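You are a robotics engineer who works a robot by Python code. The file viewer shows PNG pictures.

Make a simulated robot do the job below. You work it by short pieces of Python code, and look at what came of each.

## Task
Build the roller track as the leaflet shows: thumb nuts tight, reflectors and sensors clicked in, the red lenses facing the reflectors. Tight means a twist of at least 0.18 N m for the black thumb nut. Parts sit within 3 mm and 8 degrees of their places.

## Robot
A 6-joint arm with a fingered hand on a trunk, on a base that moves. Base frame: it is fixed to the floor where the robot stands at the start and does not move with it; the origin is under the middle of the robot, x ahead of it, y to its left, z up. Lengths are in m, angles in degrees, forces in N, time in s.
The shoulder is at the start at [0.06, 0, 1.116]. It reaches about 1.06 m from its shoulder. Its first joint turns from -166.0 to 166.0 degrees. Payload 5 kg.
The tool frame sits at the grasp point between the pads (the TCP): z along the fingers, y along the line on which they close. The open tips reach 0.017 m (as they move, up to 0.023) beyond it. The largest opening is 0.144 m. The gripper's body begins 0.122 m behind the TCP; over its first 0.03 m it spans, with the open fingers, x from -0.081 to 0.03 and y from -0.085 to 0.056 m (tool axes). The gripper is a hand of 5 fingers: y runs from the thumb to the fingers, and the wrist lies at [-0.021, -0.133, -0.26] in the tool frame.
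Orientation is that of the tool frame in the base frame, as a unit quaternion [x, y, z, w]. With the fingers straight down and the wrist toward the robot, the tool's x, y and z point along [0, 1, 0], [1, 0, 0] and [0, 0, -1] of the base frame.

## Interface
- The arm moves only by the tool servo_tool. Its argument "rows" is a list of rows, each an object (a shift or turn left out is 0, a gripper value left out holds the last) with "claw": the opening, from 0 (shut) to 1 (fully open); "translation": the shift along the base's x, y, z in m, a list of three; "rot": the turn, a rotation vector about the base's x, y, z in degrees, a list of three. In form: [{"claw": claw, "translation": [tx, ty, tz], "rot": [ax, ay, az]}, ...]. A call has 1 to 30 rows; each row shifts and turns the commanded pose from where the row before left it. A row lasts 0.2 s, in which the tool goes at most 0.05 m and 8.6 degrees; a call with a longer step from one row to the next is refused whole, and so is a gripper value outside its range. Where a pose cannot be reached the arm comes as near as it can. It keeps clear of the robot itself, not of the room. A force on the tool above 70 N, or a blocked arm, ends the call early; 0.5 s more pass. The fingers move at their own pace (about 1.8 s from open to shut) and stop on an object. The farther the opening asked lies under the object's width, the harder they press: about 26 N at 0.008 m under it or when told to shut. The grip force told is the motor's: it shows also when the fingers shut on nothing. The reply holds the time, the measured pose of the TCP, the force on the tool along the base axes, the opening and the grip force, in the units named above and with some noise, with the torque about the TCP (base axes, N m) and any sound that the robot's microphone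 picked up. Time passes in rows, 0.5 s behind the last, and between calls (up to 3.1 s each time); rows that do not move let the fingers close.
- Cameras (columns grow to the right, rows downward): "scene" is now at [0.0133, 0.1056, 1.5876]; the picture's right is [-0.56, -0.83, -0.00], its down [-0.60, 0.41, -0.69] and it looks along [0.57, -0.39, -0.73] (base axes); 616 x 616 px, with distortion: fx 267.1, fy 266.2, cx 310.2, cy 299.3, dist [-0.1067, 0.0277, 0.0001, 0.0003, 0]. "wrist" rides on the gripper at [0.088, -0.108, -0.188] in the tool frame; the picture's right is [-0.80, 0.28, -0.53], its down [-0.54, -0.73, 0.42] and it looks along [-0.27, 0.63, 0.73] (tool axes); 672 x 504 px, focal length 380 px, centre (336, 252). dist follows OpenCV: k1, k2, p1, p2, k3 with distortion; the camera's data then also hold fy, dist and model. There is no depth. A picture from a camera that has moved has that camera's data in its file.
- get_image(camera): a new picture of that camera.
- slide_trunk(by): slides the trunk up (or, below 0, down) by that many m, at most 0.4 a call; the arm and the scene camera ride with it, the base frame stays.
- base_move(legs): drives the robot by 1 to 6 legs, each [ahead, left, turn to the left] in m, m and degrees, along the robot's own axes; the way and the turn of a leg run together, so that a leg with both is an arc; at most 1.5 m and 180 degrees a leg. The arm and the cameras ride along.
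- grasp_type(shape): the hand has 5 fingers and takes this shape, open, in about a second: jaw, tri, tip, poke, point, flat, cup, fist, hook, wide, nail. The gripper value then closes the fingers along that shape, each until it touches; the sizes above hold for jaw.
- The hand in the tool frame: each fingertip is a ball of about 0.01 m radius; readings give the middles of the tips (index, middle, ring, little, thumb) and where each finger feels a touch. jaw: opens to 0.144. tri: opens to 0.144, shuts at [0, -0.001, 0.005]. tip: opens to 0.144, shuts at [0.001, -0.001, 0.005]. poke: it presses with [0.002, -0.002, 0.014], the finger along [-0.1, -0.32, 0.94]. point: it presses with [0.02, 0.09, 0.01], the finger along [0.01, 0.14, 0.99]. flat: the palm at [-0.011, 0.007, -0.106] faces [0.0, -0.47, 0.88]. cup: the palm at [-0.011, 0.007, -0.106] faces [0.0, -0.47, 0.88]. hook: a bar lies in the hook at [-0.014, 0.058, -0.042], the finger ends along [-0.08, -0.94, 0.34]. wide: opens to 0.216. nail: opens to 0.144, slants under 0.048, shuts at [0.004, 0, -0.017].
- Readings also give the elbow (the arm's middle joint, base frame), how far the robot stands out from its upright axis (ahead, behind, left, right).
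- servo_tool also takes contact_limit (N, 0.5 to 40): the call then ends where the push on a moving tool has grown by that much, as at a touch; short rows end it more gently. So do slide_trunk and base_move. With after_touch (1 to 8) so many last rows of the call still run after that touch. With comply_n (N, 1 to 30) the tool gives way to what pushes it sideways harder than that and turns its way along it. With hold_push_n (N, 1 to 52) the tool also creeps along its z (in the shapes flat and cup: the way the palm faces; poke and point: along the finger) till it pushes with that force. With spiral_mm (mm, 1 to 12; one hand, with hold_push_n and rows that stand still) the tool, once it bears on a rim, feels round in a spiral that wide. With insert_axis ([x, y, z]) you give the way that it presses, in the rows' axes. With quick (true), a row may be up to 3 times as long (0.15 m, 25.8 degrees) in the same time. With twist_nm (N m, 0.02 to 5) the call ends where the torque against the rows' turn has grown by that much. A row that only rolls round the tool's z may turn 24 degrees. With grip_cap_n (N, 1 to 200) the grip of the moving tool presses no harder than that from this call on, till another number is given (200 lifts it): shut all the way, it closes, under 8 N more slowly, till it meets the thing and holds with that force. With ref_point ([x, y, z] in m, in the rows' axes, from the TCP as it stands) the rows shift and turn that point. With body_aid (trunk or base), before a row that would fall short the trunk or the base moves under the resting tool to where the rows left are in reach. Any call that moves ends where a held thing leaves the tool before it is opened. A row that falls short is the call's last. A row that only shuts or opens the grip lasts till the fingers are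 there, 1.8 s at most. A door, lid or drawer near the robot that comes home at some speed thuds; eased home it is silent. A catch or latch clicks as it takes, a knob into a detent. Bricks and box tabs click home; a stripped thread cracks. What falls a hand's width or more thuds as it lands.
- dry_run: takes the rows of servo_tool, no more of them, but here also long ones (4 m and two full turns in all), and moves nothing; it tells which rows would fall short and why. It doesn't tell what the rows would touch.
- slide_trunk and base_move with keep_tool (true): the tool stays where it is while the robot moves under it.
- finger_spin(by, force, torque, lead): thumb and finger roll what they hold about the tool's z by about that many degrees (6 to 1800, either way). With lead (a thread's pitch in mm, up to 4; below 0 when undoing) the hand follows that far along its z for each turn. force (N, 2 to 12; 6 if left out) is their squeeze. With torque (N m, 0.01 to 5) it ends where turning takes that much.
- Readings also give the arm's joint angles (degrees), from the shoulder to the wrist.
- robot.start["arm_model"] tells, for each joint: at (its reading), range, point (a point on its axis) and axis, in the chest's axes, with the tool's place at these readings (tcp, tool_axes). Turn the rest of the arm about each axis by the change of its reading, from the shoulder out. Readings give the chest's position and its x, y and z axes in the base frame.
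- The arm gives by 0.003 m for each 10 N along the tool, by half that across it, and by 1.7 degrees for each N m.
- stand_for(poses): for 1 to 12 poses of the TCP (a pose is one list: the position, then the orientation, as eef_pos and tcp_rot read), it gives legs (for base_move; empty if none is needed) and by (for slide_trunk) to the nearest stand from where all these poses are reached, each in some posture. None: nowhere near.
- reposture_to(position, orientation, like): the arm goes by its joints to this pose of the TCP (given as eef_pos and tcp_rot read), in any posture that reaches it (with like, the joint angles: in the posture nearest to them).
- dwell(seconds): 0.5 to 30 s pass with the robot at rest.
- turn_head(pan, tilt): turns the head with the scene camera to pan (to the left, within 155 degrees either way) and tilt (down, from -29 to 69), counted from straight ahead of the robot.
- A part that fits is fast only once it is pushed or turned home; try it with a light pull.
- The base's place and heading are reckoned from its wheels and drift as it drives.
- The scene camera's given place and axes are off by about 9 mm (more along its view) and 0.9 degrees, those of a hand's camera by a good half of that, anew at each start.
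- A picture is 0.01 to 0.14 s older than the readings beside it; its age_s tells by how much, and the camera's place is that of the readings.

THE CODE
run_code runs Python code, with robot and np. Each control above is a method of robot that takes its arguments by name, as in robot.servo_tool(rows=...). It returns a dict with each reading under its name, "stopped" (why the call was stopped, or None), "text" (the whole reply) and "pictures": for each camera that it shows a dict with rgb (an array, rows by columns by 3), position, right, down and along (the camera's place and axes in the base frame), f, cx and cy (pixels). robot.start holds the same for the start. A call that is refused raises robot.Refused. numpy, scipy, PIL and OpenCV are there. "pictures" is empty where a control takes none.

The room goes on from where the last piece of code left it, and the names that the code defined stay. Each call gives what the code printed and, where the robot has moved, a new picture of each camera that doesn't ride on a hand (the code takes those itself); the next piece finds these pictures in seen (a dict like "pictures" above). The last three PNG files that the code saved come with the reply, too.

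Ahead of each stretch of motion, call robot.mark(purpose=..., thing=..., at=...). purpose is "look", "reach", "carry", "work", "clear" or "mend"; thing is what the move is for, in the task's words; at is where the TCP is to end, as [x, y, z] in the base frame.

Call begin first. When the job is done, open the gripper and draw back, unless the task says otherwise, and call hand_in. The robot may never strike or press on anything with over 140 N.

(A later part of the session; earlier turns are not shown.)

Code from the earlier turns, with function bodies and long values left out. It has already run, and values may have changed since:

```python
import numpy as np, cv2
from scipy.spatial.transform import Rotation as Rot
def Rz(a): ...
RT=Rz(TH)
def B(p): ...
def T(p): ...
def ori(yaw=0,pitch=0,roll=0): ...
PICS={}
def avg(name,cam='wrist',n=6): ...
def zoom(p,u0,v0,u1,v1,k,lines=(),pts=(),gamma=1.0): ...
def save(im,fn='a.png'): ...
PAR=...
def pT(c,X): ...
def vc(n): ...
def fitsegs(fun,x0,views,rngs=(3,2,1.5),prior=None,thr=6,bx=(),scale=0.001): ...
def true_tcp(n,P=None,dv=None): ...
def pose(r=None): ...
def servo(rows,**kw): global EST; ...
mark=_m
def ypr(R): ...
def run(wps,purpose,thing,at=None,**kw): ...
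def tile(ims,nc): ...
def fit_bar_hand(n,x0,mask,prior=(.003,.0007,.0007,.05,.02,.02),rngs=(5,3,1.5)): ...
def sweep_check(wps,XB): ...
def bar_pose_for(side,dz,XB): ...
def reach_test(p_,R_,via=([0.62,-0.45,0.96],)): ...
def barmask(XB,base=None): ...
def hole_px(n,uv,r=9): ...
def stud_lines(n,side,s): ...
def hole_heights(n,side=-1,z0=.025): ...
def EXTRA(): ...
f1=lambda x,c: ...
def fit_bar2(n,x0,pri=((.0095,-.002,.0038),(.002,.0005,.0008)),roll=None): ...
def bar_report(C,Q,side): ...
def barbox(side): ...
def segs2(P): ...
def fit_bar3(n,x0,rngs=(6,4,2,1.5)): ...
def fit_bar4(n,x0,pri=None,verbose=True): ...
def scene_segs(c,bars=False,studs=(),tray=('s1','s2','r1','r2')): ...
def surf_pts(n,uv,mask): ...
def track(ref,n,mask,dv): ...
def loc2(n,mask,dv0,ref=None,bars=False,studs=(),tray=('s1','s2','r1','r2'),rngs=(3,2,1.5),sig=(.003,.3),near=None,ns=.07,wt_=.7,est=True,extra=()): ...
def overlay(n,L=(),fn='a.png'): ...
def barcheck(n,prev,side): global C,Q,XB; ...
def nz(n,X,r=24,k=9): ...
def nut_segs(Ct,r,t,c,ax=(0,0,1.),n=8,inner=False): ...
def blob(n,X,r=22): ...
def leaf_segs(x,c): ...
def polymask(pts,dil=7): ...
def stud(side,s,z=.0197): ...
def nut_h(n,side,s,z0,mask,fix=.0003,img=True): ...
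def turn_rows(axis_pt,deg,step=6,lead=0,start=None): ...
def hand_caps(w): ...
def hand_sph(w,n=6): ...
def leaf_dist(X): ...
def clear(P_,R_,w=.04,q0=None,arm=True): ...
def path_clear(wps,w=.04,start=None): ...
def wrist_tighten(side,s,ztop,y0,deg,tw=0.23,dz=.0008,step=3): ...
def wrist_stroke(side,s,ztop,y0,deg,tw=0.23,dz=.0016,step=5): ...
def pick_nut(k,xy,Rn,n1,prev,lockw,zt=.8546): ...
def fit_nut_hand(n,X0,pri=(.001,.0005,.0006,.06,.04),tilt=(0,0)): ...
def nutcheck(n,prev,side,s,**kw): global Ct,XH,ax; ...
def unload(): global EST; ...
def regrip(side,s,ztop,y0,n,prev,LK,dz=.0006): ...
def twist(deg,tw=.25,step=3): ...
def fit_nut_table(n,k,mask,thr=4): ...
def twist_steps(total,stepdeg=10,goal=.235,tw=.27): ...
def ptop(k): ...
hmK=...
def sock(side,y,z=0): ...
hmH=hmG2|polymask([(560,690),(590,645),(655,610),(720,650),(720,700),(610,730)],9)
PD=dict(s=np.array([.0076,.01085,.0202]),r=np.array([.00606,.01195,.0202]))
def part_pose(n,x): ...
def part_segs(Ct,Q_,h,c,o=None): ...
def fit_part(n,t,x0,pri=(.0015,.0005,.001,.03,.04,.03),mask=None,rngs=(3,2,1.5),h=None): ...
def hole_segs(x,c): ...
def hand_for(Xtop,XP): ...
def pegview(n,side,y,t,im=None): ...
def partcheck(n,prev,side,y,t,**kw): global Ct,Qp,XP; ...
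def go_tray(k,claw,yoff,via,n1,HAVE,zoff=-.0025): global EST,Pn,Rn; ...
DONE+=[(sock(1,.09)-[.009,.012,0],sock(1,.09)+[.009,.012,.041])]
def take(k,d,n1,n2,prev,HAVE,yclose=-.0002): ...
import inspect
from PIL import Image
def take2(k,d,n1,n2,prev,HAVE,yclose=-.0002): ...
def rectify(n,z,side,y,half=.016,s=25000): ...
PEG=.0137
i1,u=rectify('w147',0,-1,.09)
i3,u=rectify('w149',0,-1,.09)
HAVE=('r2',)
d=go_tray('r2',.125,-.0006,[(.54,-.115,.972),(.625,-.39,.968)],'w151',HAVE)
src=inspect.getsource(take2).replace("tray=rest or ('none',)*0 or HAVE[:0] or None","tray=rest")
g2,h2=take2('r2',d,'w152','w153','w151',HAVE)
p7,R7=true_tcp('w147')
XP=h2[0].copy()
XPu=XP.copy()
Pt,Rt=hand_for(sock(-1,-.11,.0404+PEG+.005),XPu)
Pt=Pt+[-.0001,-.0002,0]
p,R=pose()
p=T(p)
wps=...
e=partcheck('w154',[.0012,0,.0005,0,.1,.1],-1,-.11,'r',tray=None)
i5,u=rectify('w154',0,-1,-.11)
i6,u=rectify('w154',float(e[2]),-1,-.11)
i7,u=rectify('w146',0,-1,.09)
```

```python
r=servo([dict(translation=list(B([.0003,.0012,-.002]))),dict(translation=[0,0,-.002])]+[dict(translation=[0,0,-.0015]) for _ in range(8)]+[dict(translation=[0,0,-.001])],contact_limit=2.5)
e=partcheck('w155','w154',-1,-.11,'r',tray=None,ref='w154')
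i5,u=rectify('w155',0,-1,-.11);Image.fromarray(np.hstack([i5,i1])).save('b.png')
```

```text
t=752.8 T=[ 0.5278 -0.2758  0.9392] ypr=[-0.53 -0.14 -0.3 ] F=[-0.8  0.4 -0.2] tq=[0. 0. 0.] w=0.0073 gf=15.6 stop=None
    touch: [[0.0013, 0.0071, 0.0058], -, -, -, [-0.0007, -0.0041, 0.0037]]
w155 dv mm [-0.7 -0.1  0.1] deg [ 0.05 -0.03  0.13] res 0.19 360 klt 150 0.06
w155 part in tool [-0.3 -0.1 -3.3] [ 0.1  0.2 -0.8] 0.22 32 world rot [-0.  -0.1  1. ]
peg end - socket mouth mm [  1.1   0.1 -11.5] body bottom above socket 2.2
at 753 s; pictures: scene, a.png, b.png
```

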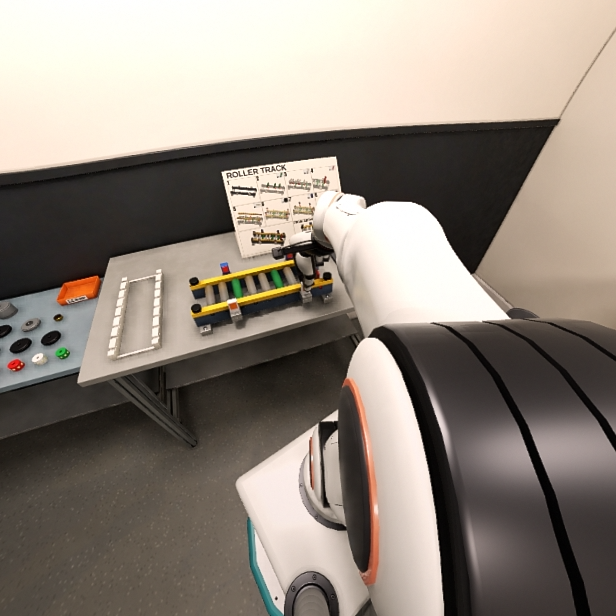

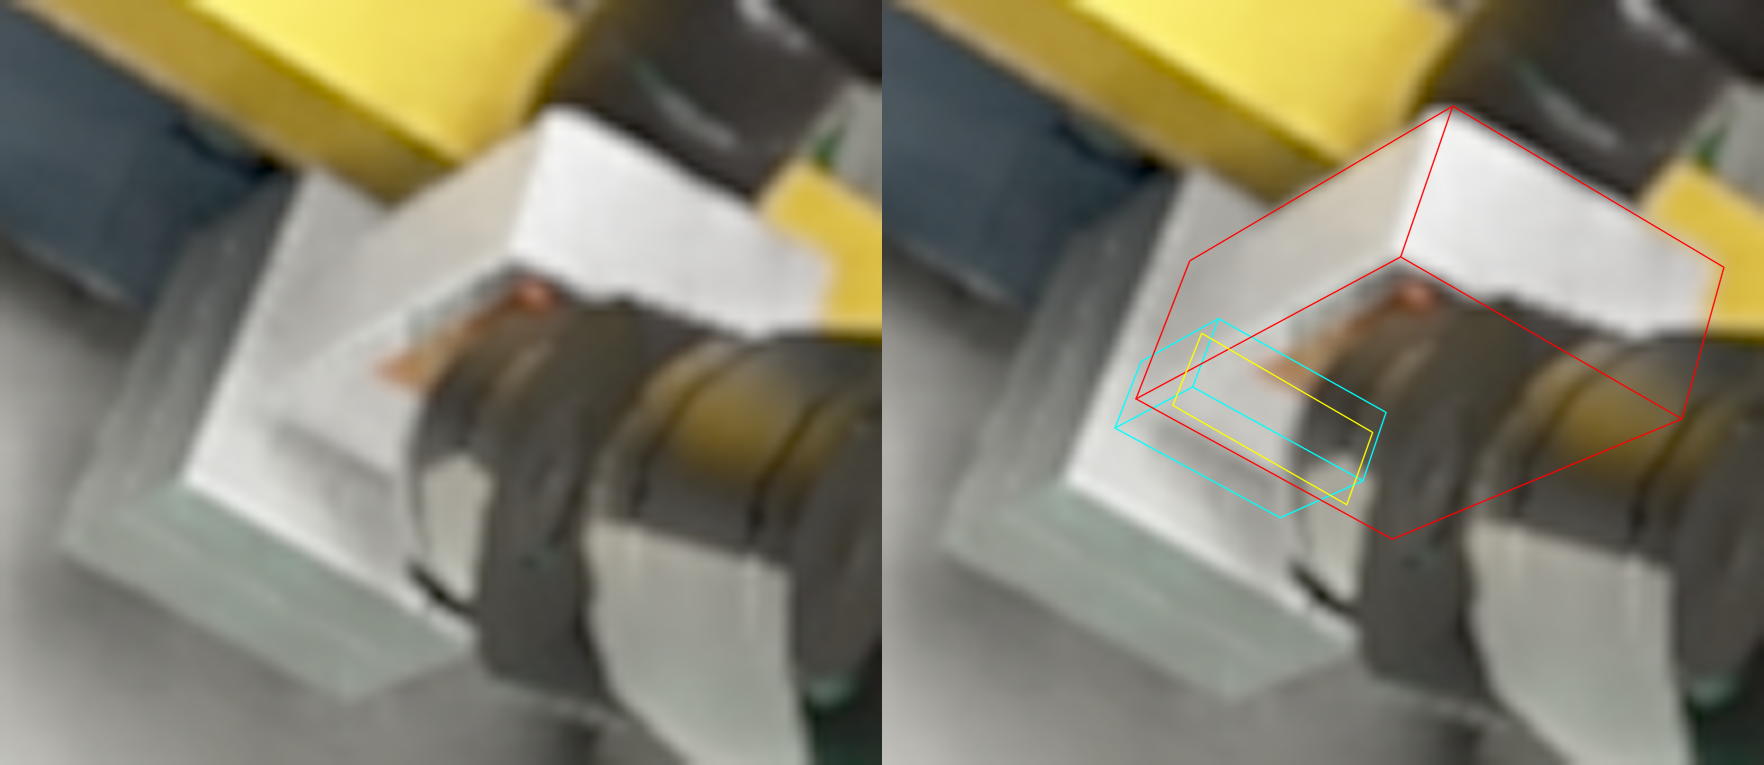

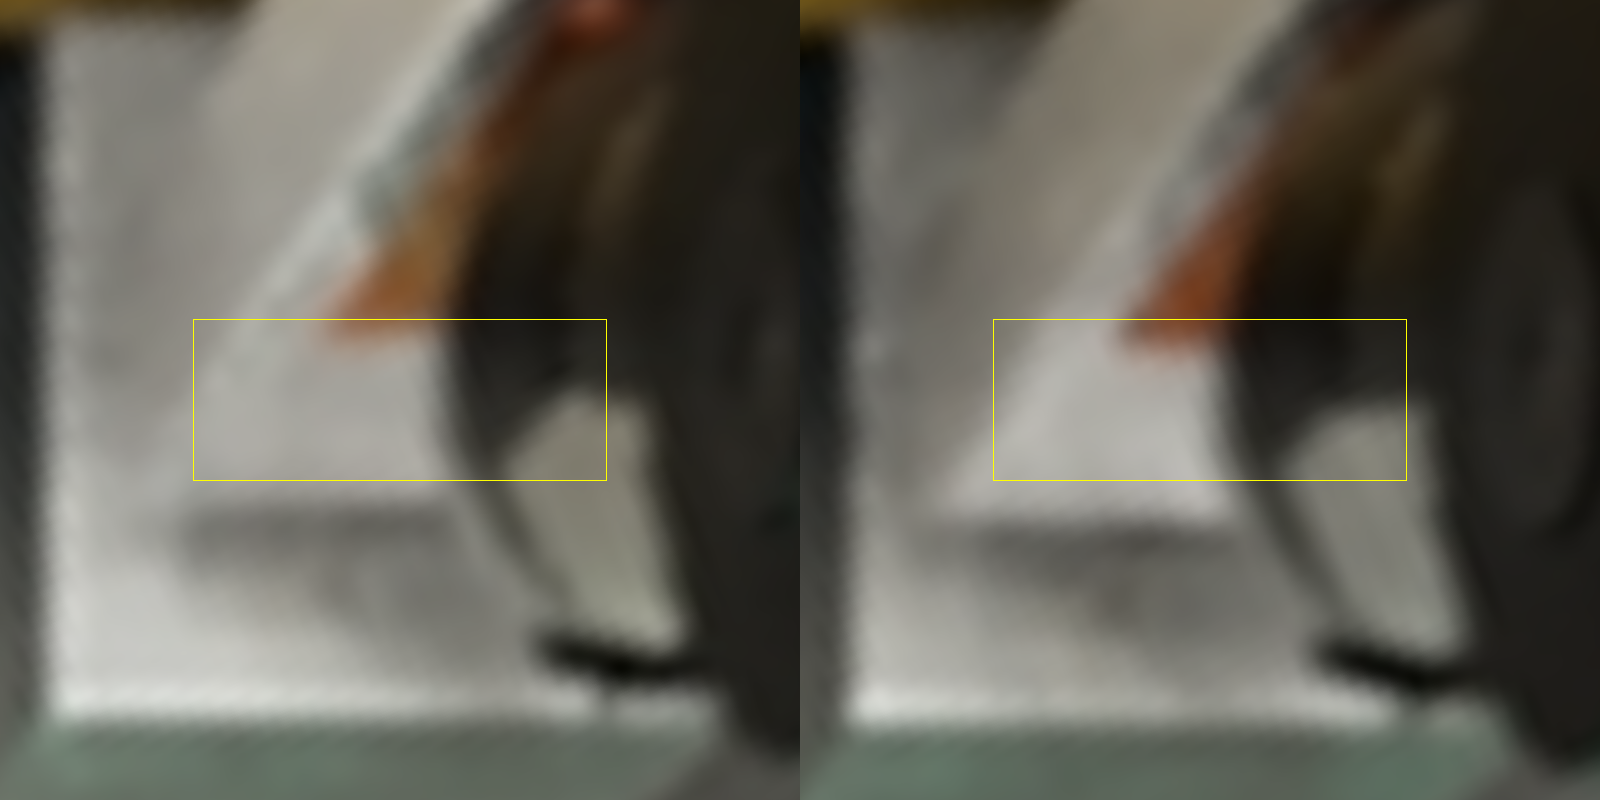

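```python
mark('work','white reflector',sock(-1,-.11,.037))
r=servo([dict(translation=list(B([-.0004,0,0])))]+[dict(translation=[0,0,-.0012]) for _ in range(8)],contact_limit=16,grip_cap_n=20)
e=partcheck('w156','w155',-1,-.11,'r',tray=None,ref='w155')
i6,u=rectify('w156',0,-1,-.11);Image.fromarray(np.hstack([i6,i3])).save('a.png')
```

```text
t=754.7 T=[ 0.5258 -0.2761  0.938 ] ypr=[-0.66 -0.59 -0.32] F=[-1.  -0.2 15.1] tq=[-0.01 -0.   -0.01] w=0.0064 gf=20.3 stop=None
    touch: [[0.0017, 0.0066, 0.0056], -, -, -, [0.0, -0.0056, 0.0043]] | heard: snap
w156 dv mm [ 1.  -1.  -0.8] deg [0.   0.   0.23] res 0.18 359 klt 161 0.07
w156 part in tool [-0.1  0.2 -3.4] [-0.8 -0.6 -0.7] 0.32 35 world rot [-0.9 -1.4  0.8]
peg end - socket mouth mm [  2.3  -1.6 -13.4] body bottom above socket 0.3
at 755 s; pictures: scene, a.png
```

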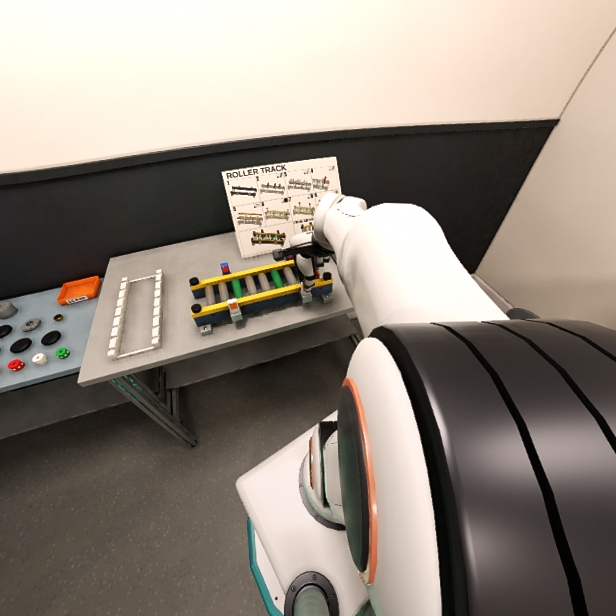

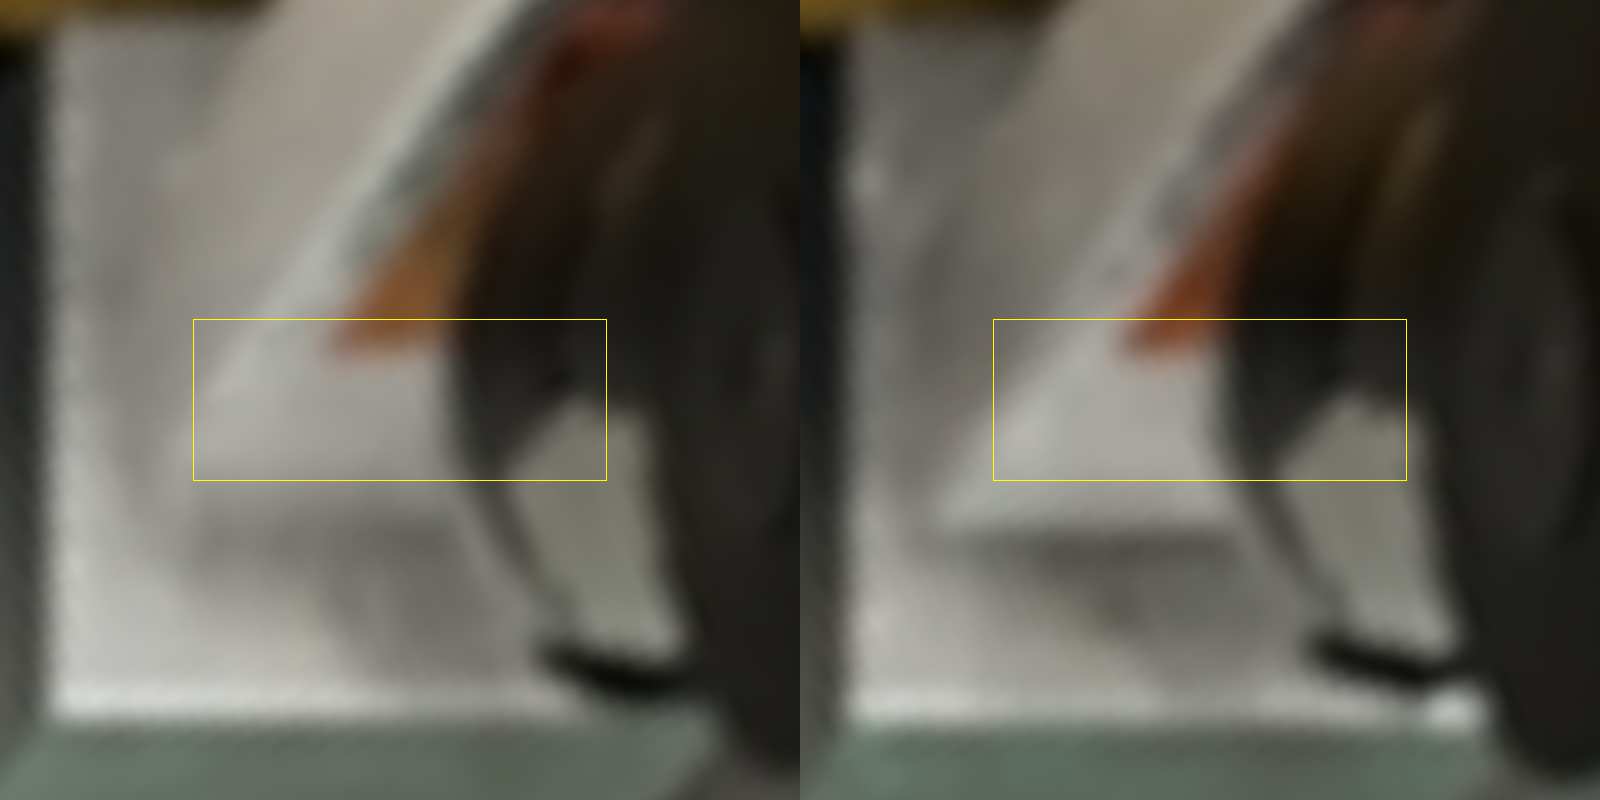

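```python
r=servo([dict(translation=list(B([-.0005,0,.0045]))),dict(translation=[0,0,.003]),dict(translation=[0,0,.002])]+[dict(translation=[0,0,0])]*3)
print(r.get('mean force'))
e=partcheck('w157','w156',-1,-.11,'r',tray=None,ref='w156')
i7,u=rectify('w157',0,-1,-.11);Image.fromarray(np.hstack([i6,i7])).save('a.png')
```

```text
t=756.0 T=[ 0.5246 -0.2766  0.9376] ypr=[-0.44 -0.24 -0.22] F=[ 2.9 -0.8 -0.5] tq=[-0.02 -0.11 -0.02] w=0.0061 gf=20.5 stop=None
    mean force: [2.23, -1.83, -1.19] | touch: [[0.0016, 0.0066, 0.006], -, -, -, [-0.0002, -0.0047, 0.0042]]
[2.23, -1.83, -1.19]
w157 dv mm [ 1.8 -0.3  0.1] deg [-0.02 -0.06  0.07] res 0.17 359 klt 159 0.05
w157 part in tool [ 0.1  0.2 -3.4] [-1.  -1.1 -0.6] 0.29 31 world rot [-1.3 -1.3  0.8]
peg end - socket mouth mm [  1.8  -2.  -12.8] body bottom above socket 0.9
at 756 s; pictures: scene, a.png
```

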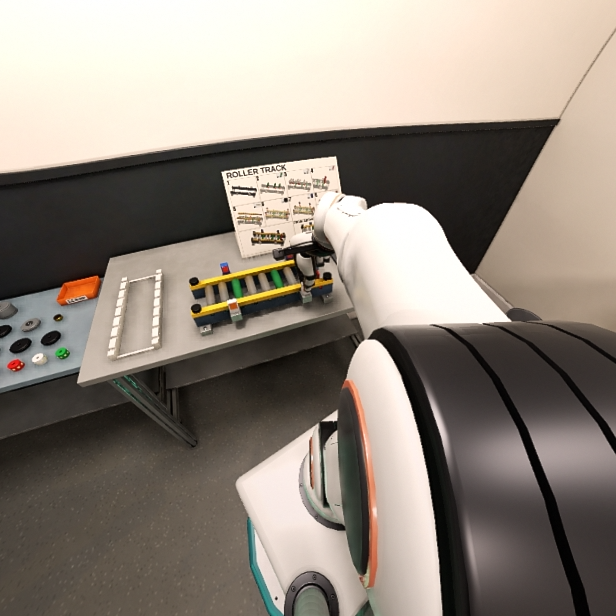

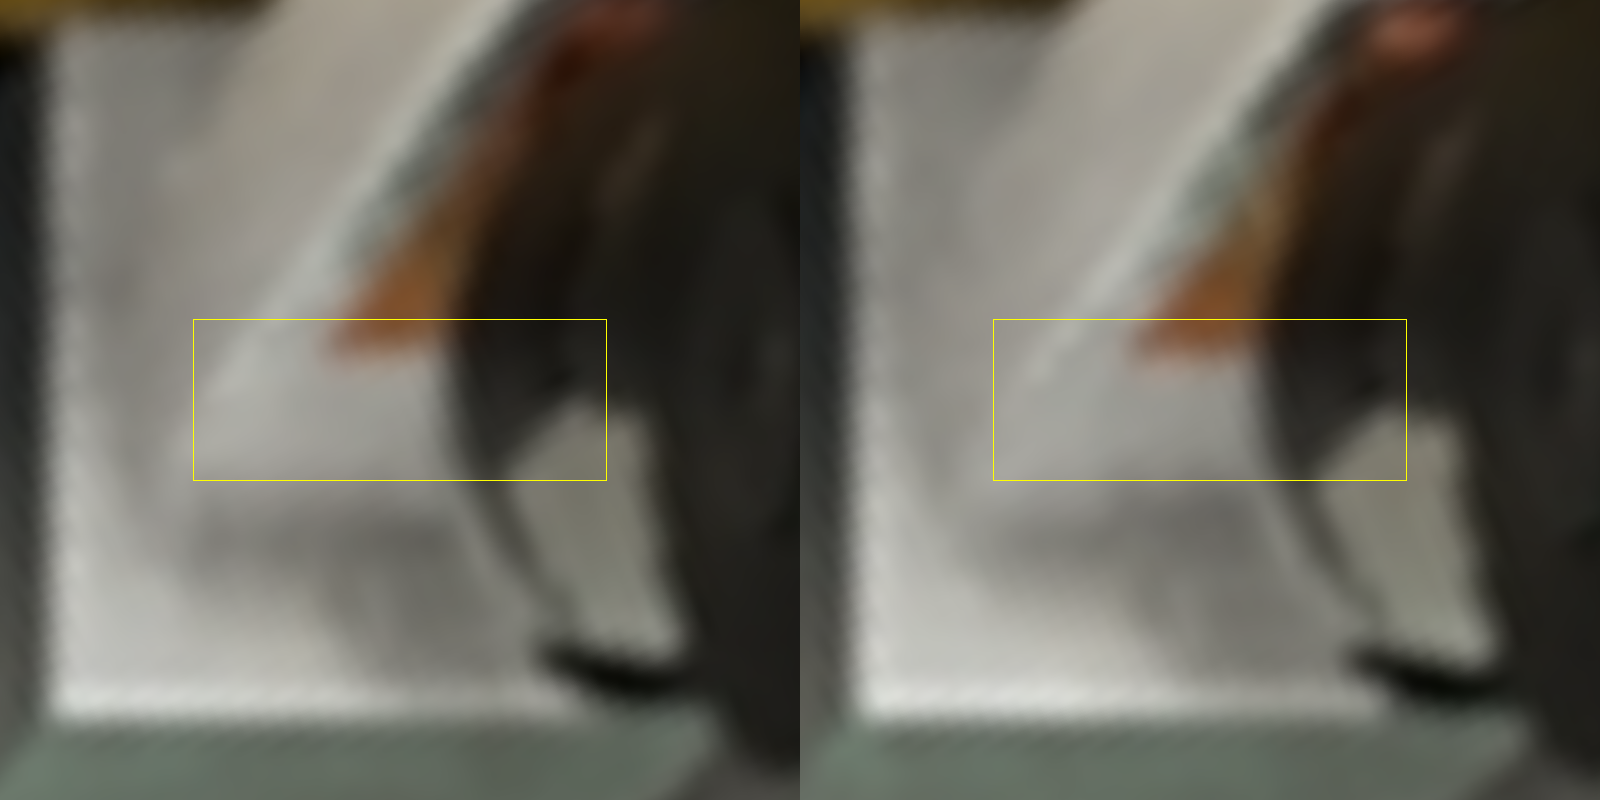

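```python
DONE.append((sock(-1,-.11)-[.007,.013,0],sock(-1,-.11)+[.007,.013,.041]))
unload();p,R=pose();p=T(p)
Pe=np.array([.51,-.45,1.07])
mark('clear','white reflector',Pe)
r=servo([dict(claw=.16),dict(translation=[0,0,.0005])])
print(r['touch'] if 'touch' in r else None)
r=run([(p+[0,0,.03],R),(p+[-.005,-.03,.075],R),(Pe,ori(0,0,0),.4)] if False else [(p+[0,0,.03],R),(p+[-.005,-.03,.075],R),(Pe,ori(0,0,0))],'clear','white reflector',Pe,v=.04,still=1)
avg('w158');avg('s5','scene')
save(zoom(PICS['w158'],0,0,672,504,2.5),'a.png');save(zoom(PICS['s5'],170,225,380,350,8),'b.png')
```

```text
t=757.7 T=[ 0.5254 -0.2759  0.9406] ypr=[-0.51 -0.19 -0.21] F=[-0.2  0.  -0.3] tq=[ 0.01 -0.02 -0.01] w=0.024 gf=0.0 stop=None
None
t=760.0 T=[ 0.5095 -0.4499  1.0711] ypr=[-0.26 -0.15  0.03] F=[-0.  -0.2  0.1] tq=[0.   0.02 0.01] w=0.0237 gf=0.0 stop=None
at 760 s; pictures: scene, a.png, b.png
```

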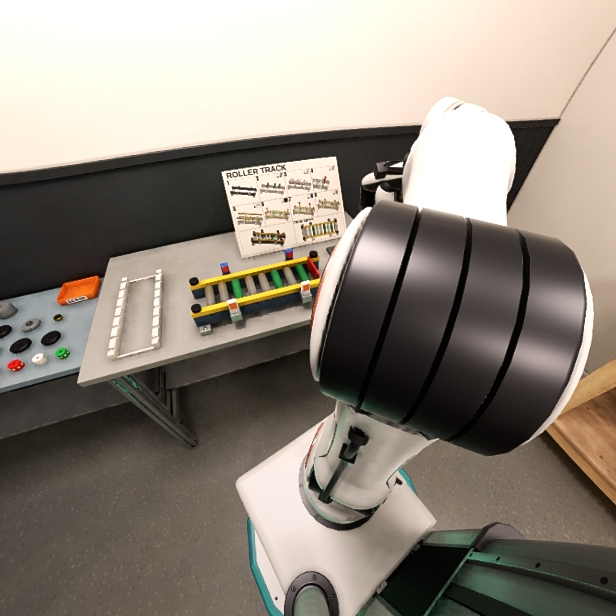

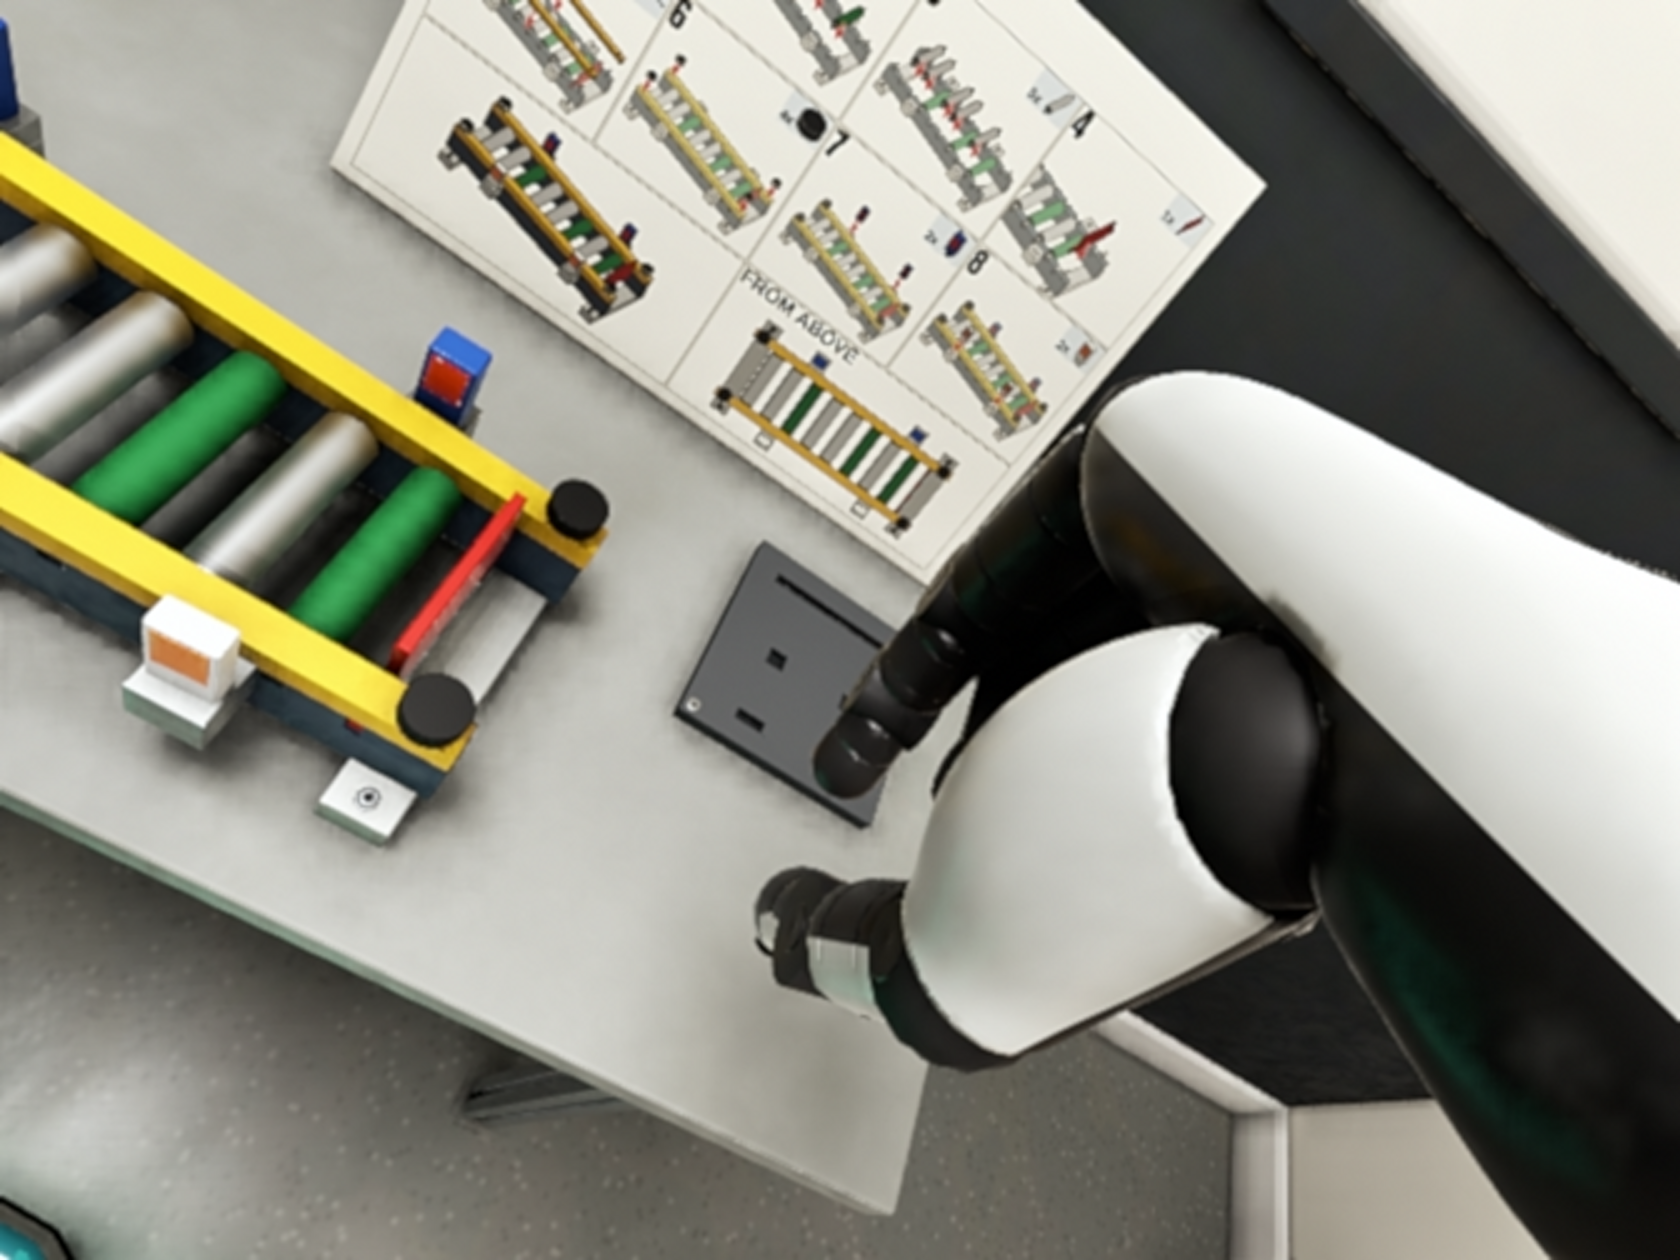

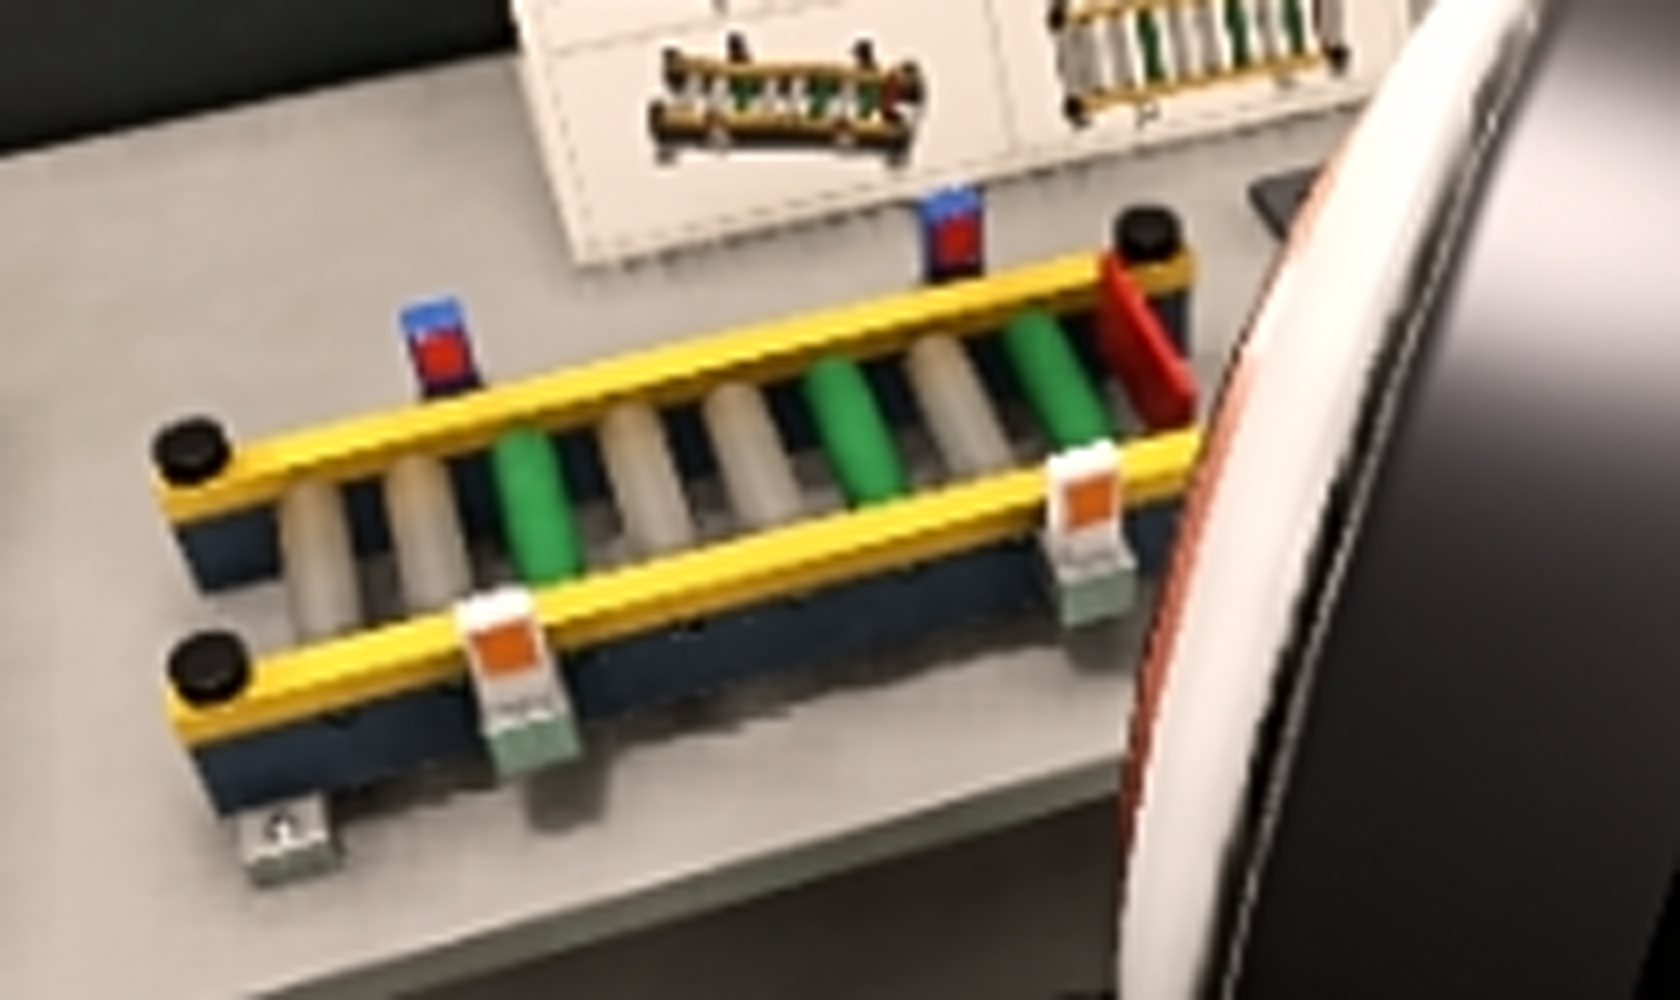

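```python
loc2('w158',hmK,[.0012,0,.0003,0,.1,.1],bars=True,tray=(),rngs=(4,2.5,1.5),extra=DONE,est=False)
ims=[]
for n,side,y,t in (('w158',1,-.11,'s'),('w158',-1,-.11,'r'),('w154',1,.09,'s'),('w154',1,-.11,'s'),('w154',-1,.09,'r'),('w145',1,.09,'s')):
    f=lambda x,c:part_segs(sock(side,y,.0404)+x[:3],Rot.from_rotvec(x[3:]).as_matrix()@Rz(PAR['fa']),PD[t],c)
    x,e_,m,Ms=fitsegs(f,np.zeros(6),[(n,hmH)],rngs=(3,2,1.5),thr=5,prior=[.002,.002,.002,.06,.06,.06])
    print(n,side,y,t,'top off mm',(x[:3]*1000).round(1),'rot',np.degrees(x[3:]).round(1),round(e_,2),m)
    q=pT(vc(n),[sock(side,y,.02)])[0];x0=int(max(q[0]-40,0));y0=int(max(q[1]-40,0))
    ims.append(zoom(PICS[n],x0,y0,x0+80,y0+80,7,[pT(vc(n),s) for s in f(np.zeros(6),vc(n))]))
save(tile(ims,3),'a.png');overlay('w158',fn='b.png')
```

```text
w158 dv mm [0.4 0.5 1.4] deg [-0.03  0.08  0.  ] res 0.19 413 klt 0 
w158 1 -0.11 s top off mm [1.4 0.1 0.2] rot [ 1.6 -3.8  4. ] 0.28 58
w158 -1 -0.11 r top off mm [0.5 0.6 0. ] rot [-0.2 -0.5  1.2] 0.28 53
w154 1 0.09 s top off mm [1.4 0.3 0.1] rot [ 0.7 -1.1  2. ] 0.43 54
w154 1 -0.11 s top off mm [ 1.2 -0.1  0.6] rot [-0.9 -1.7  0.2] 0.38 50
w154 -1 0.09 r top off mm [0.5 0.2 0.1] rot [ 0.6 -0.2  4. ] 0.33 39
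w145 1 0.09 s top off mm [1.1 0.2 0.3] rot [-1.1 -1.  -2.1] 0.25 46
at 760 s; pictures: a.png, b.png
```

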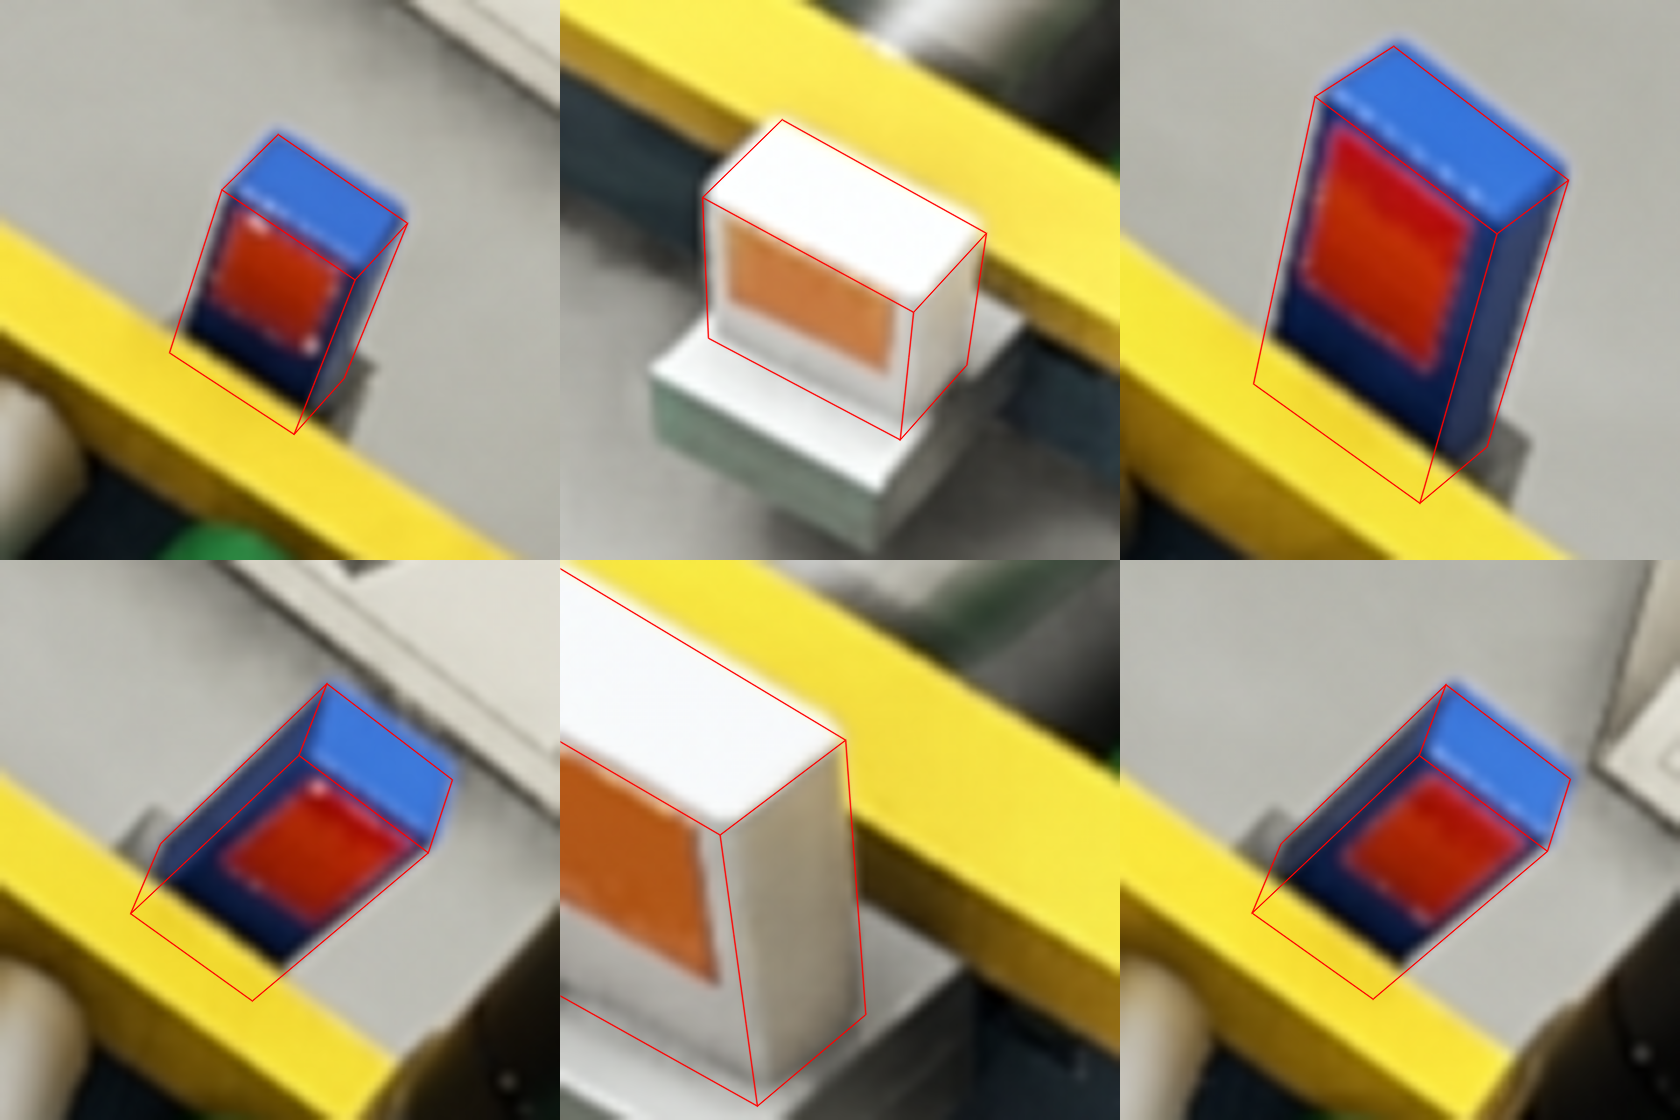

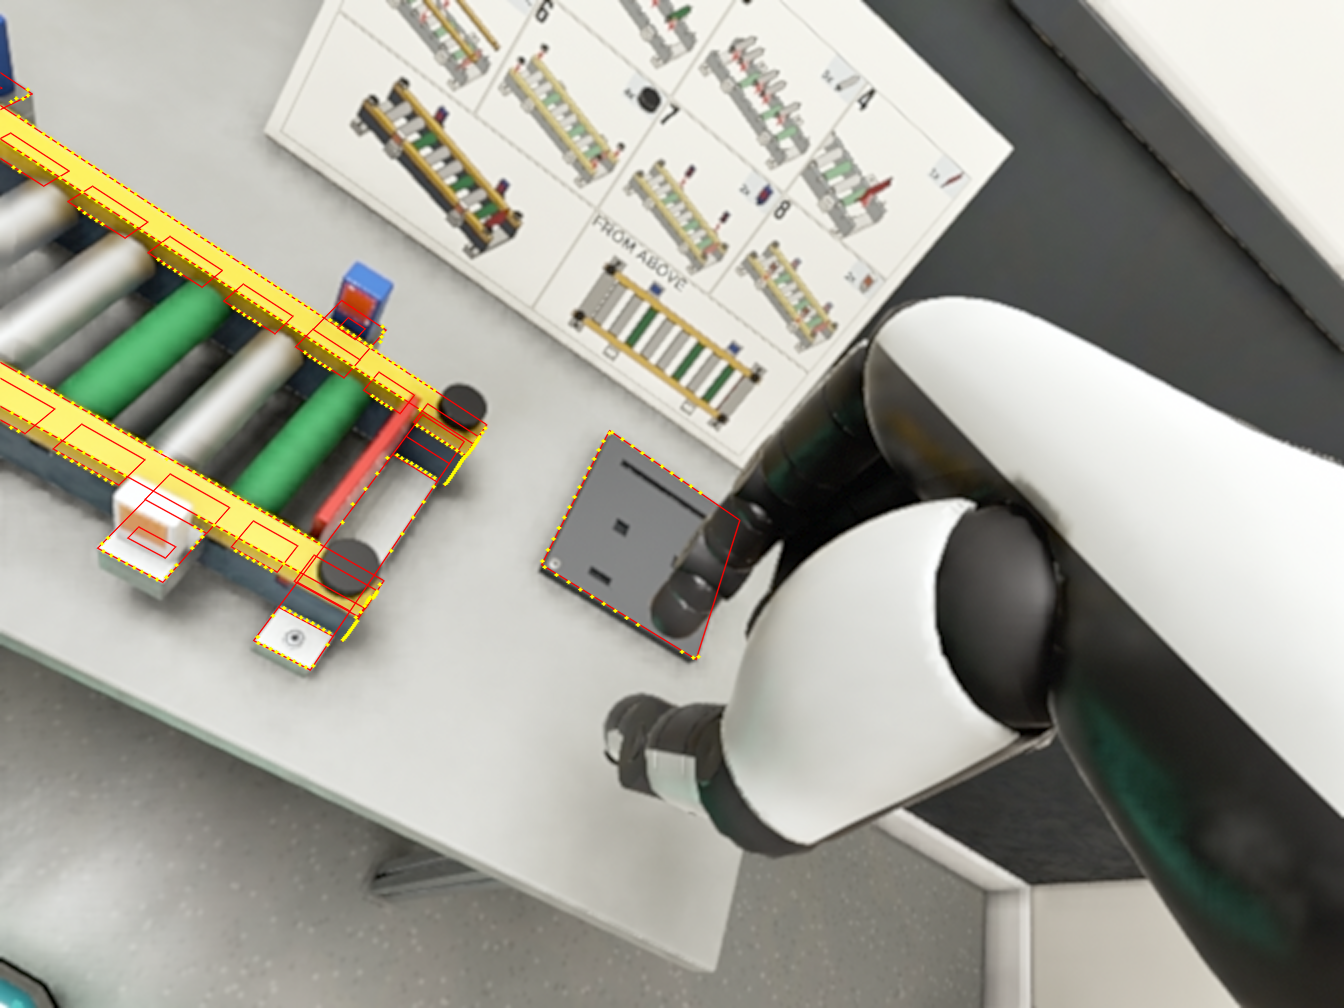

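Request:
hand_in()

```text
Handed in.
```

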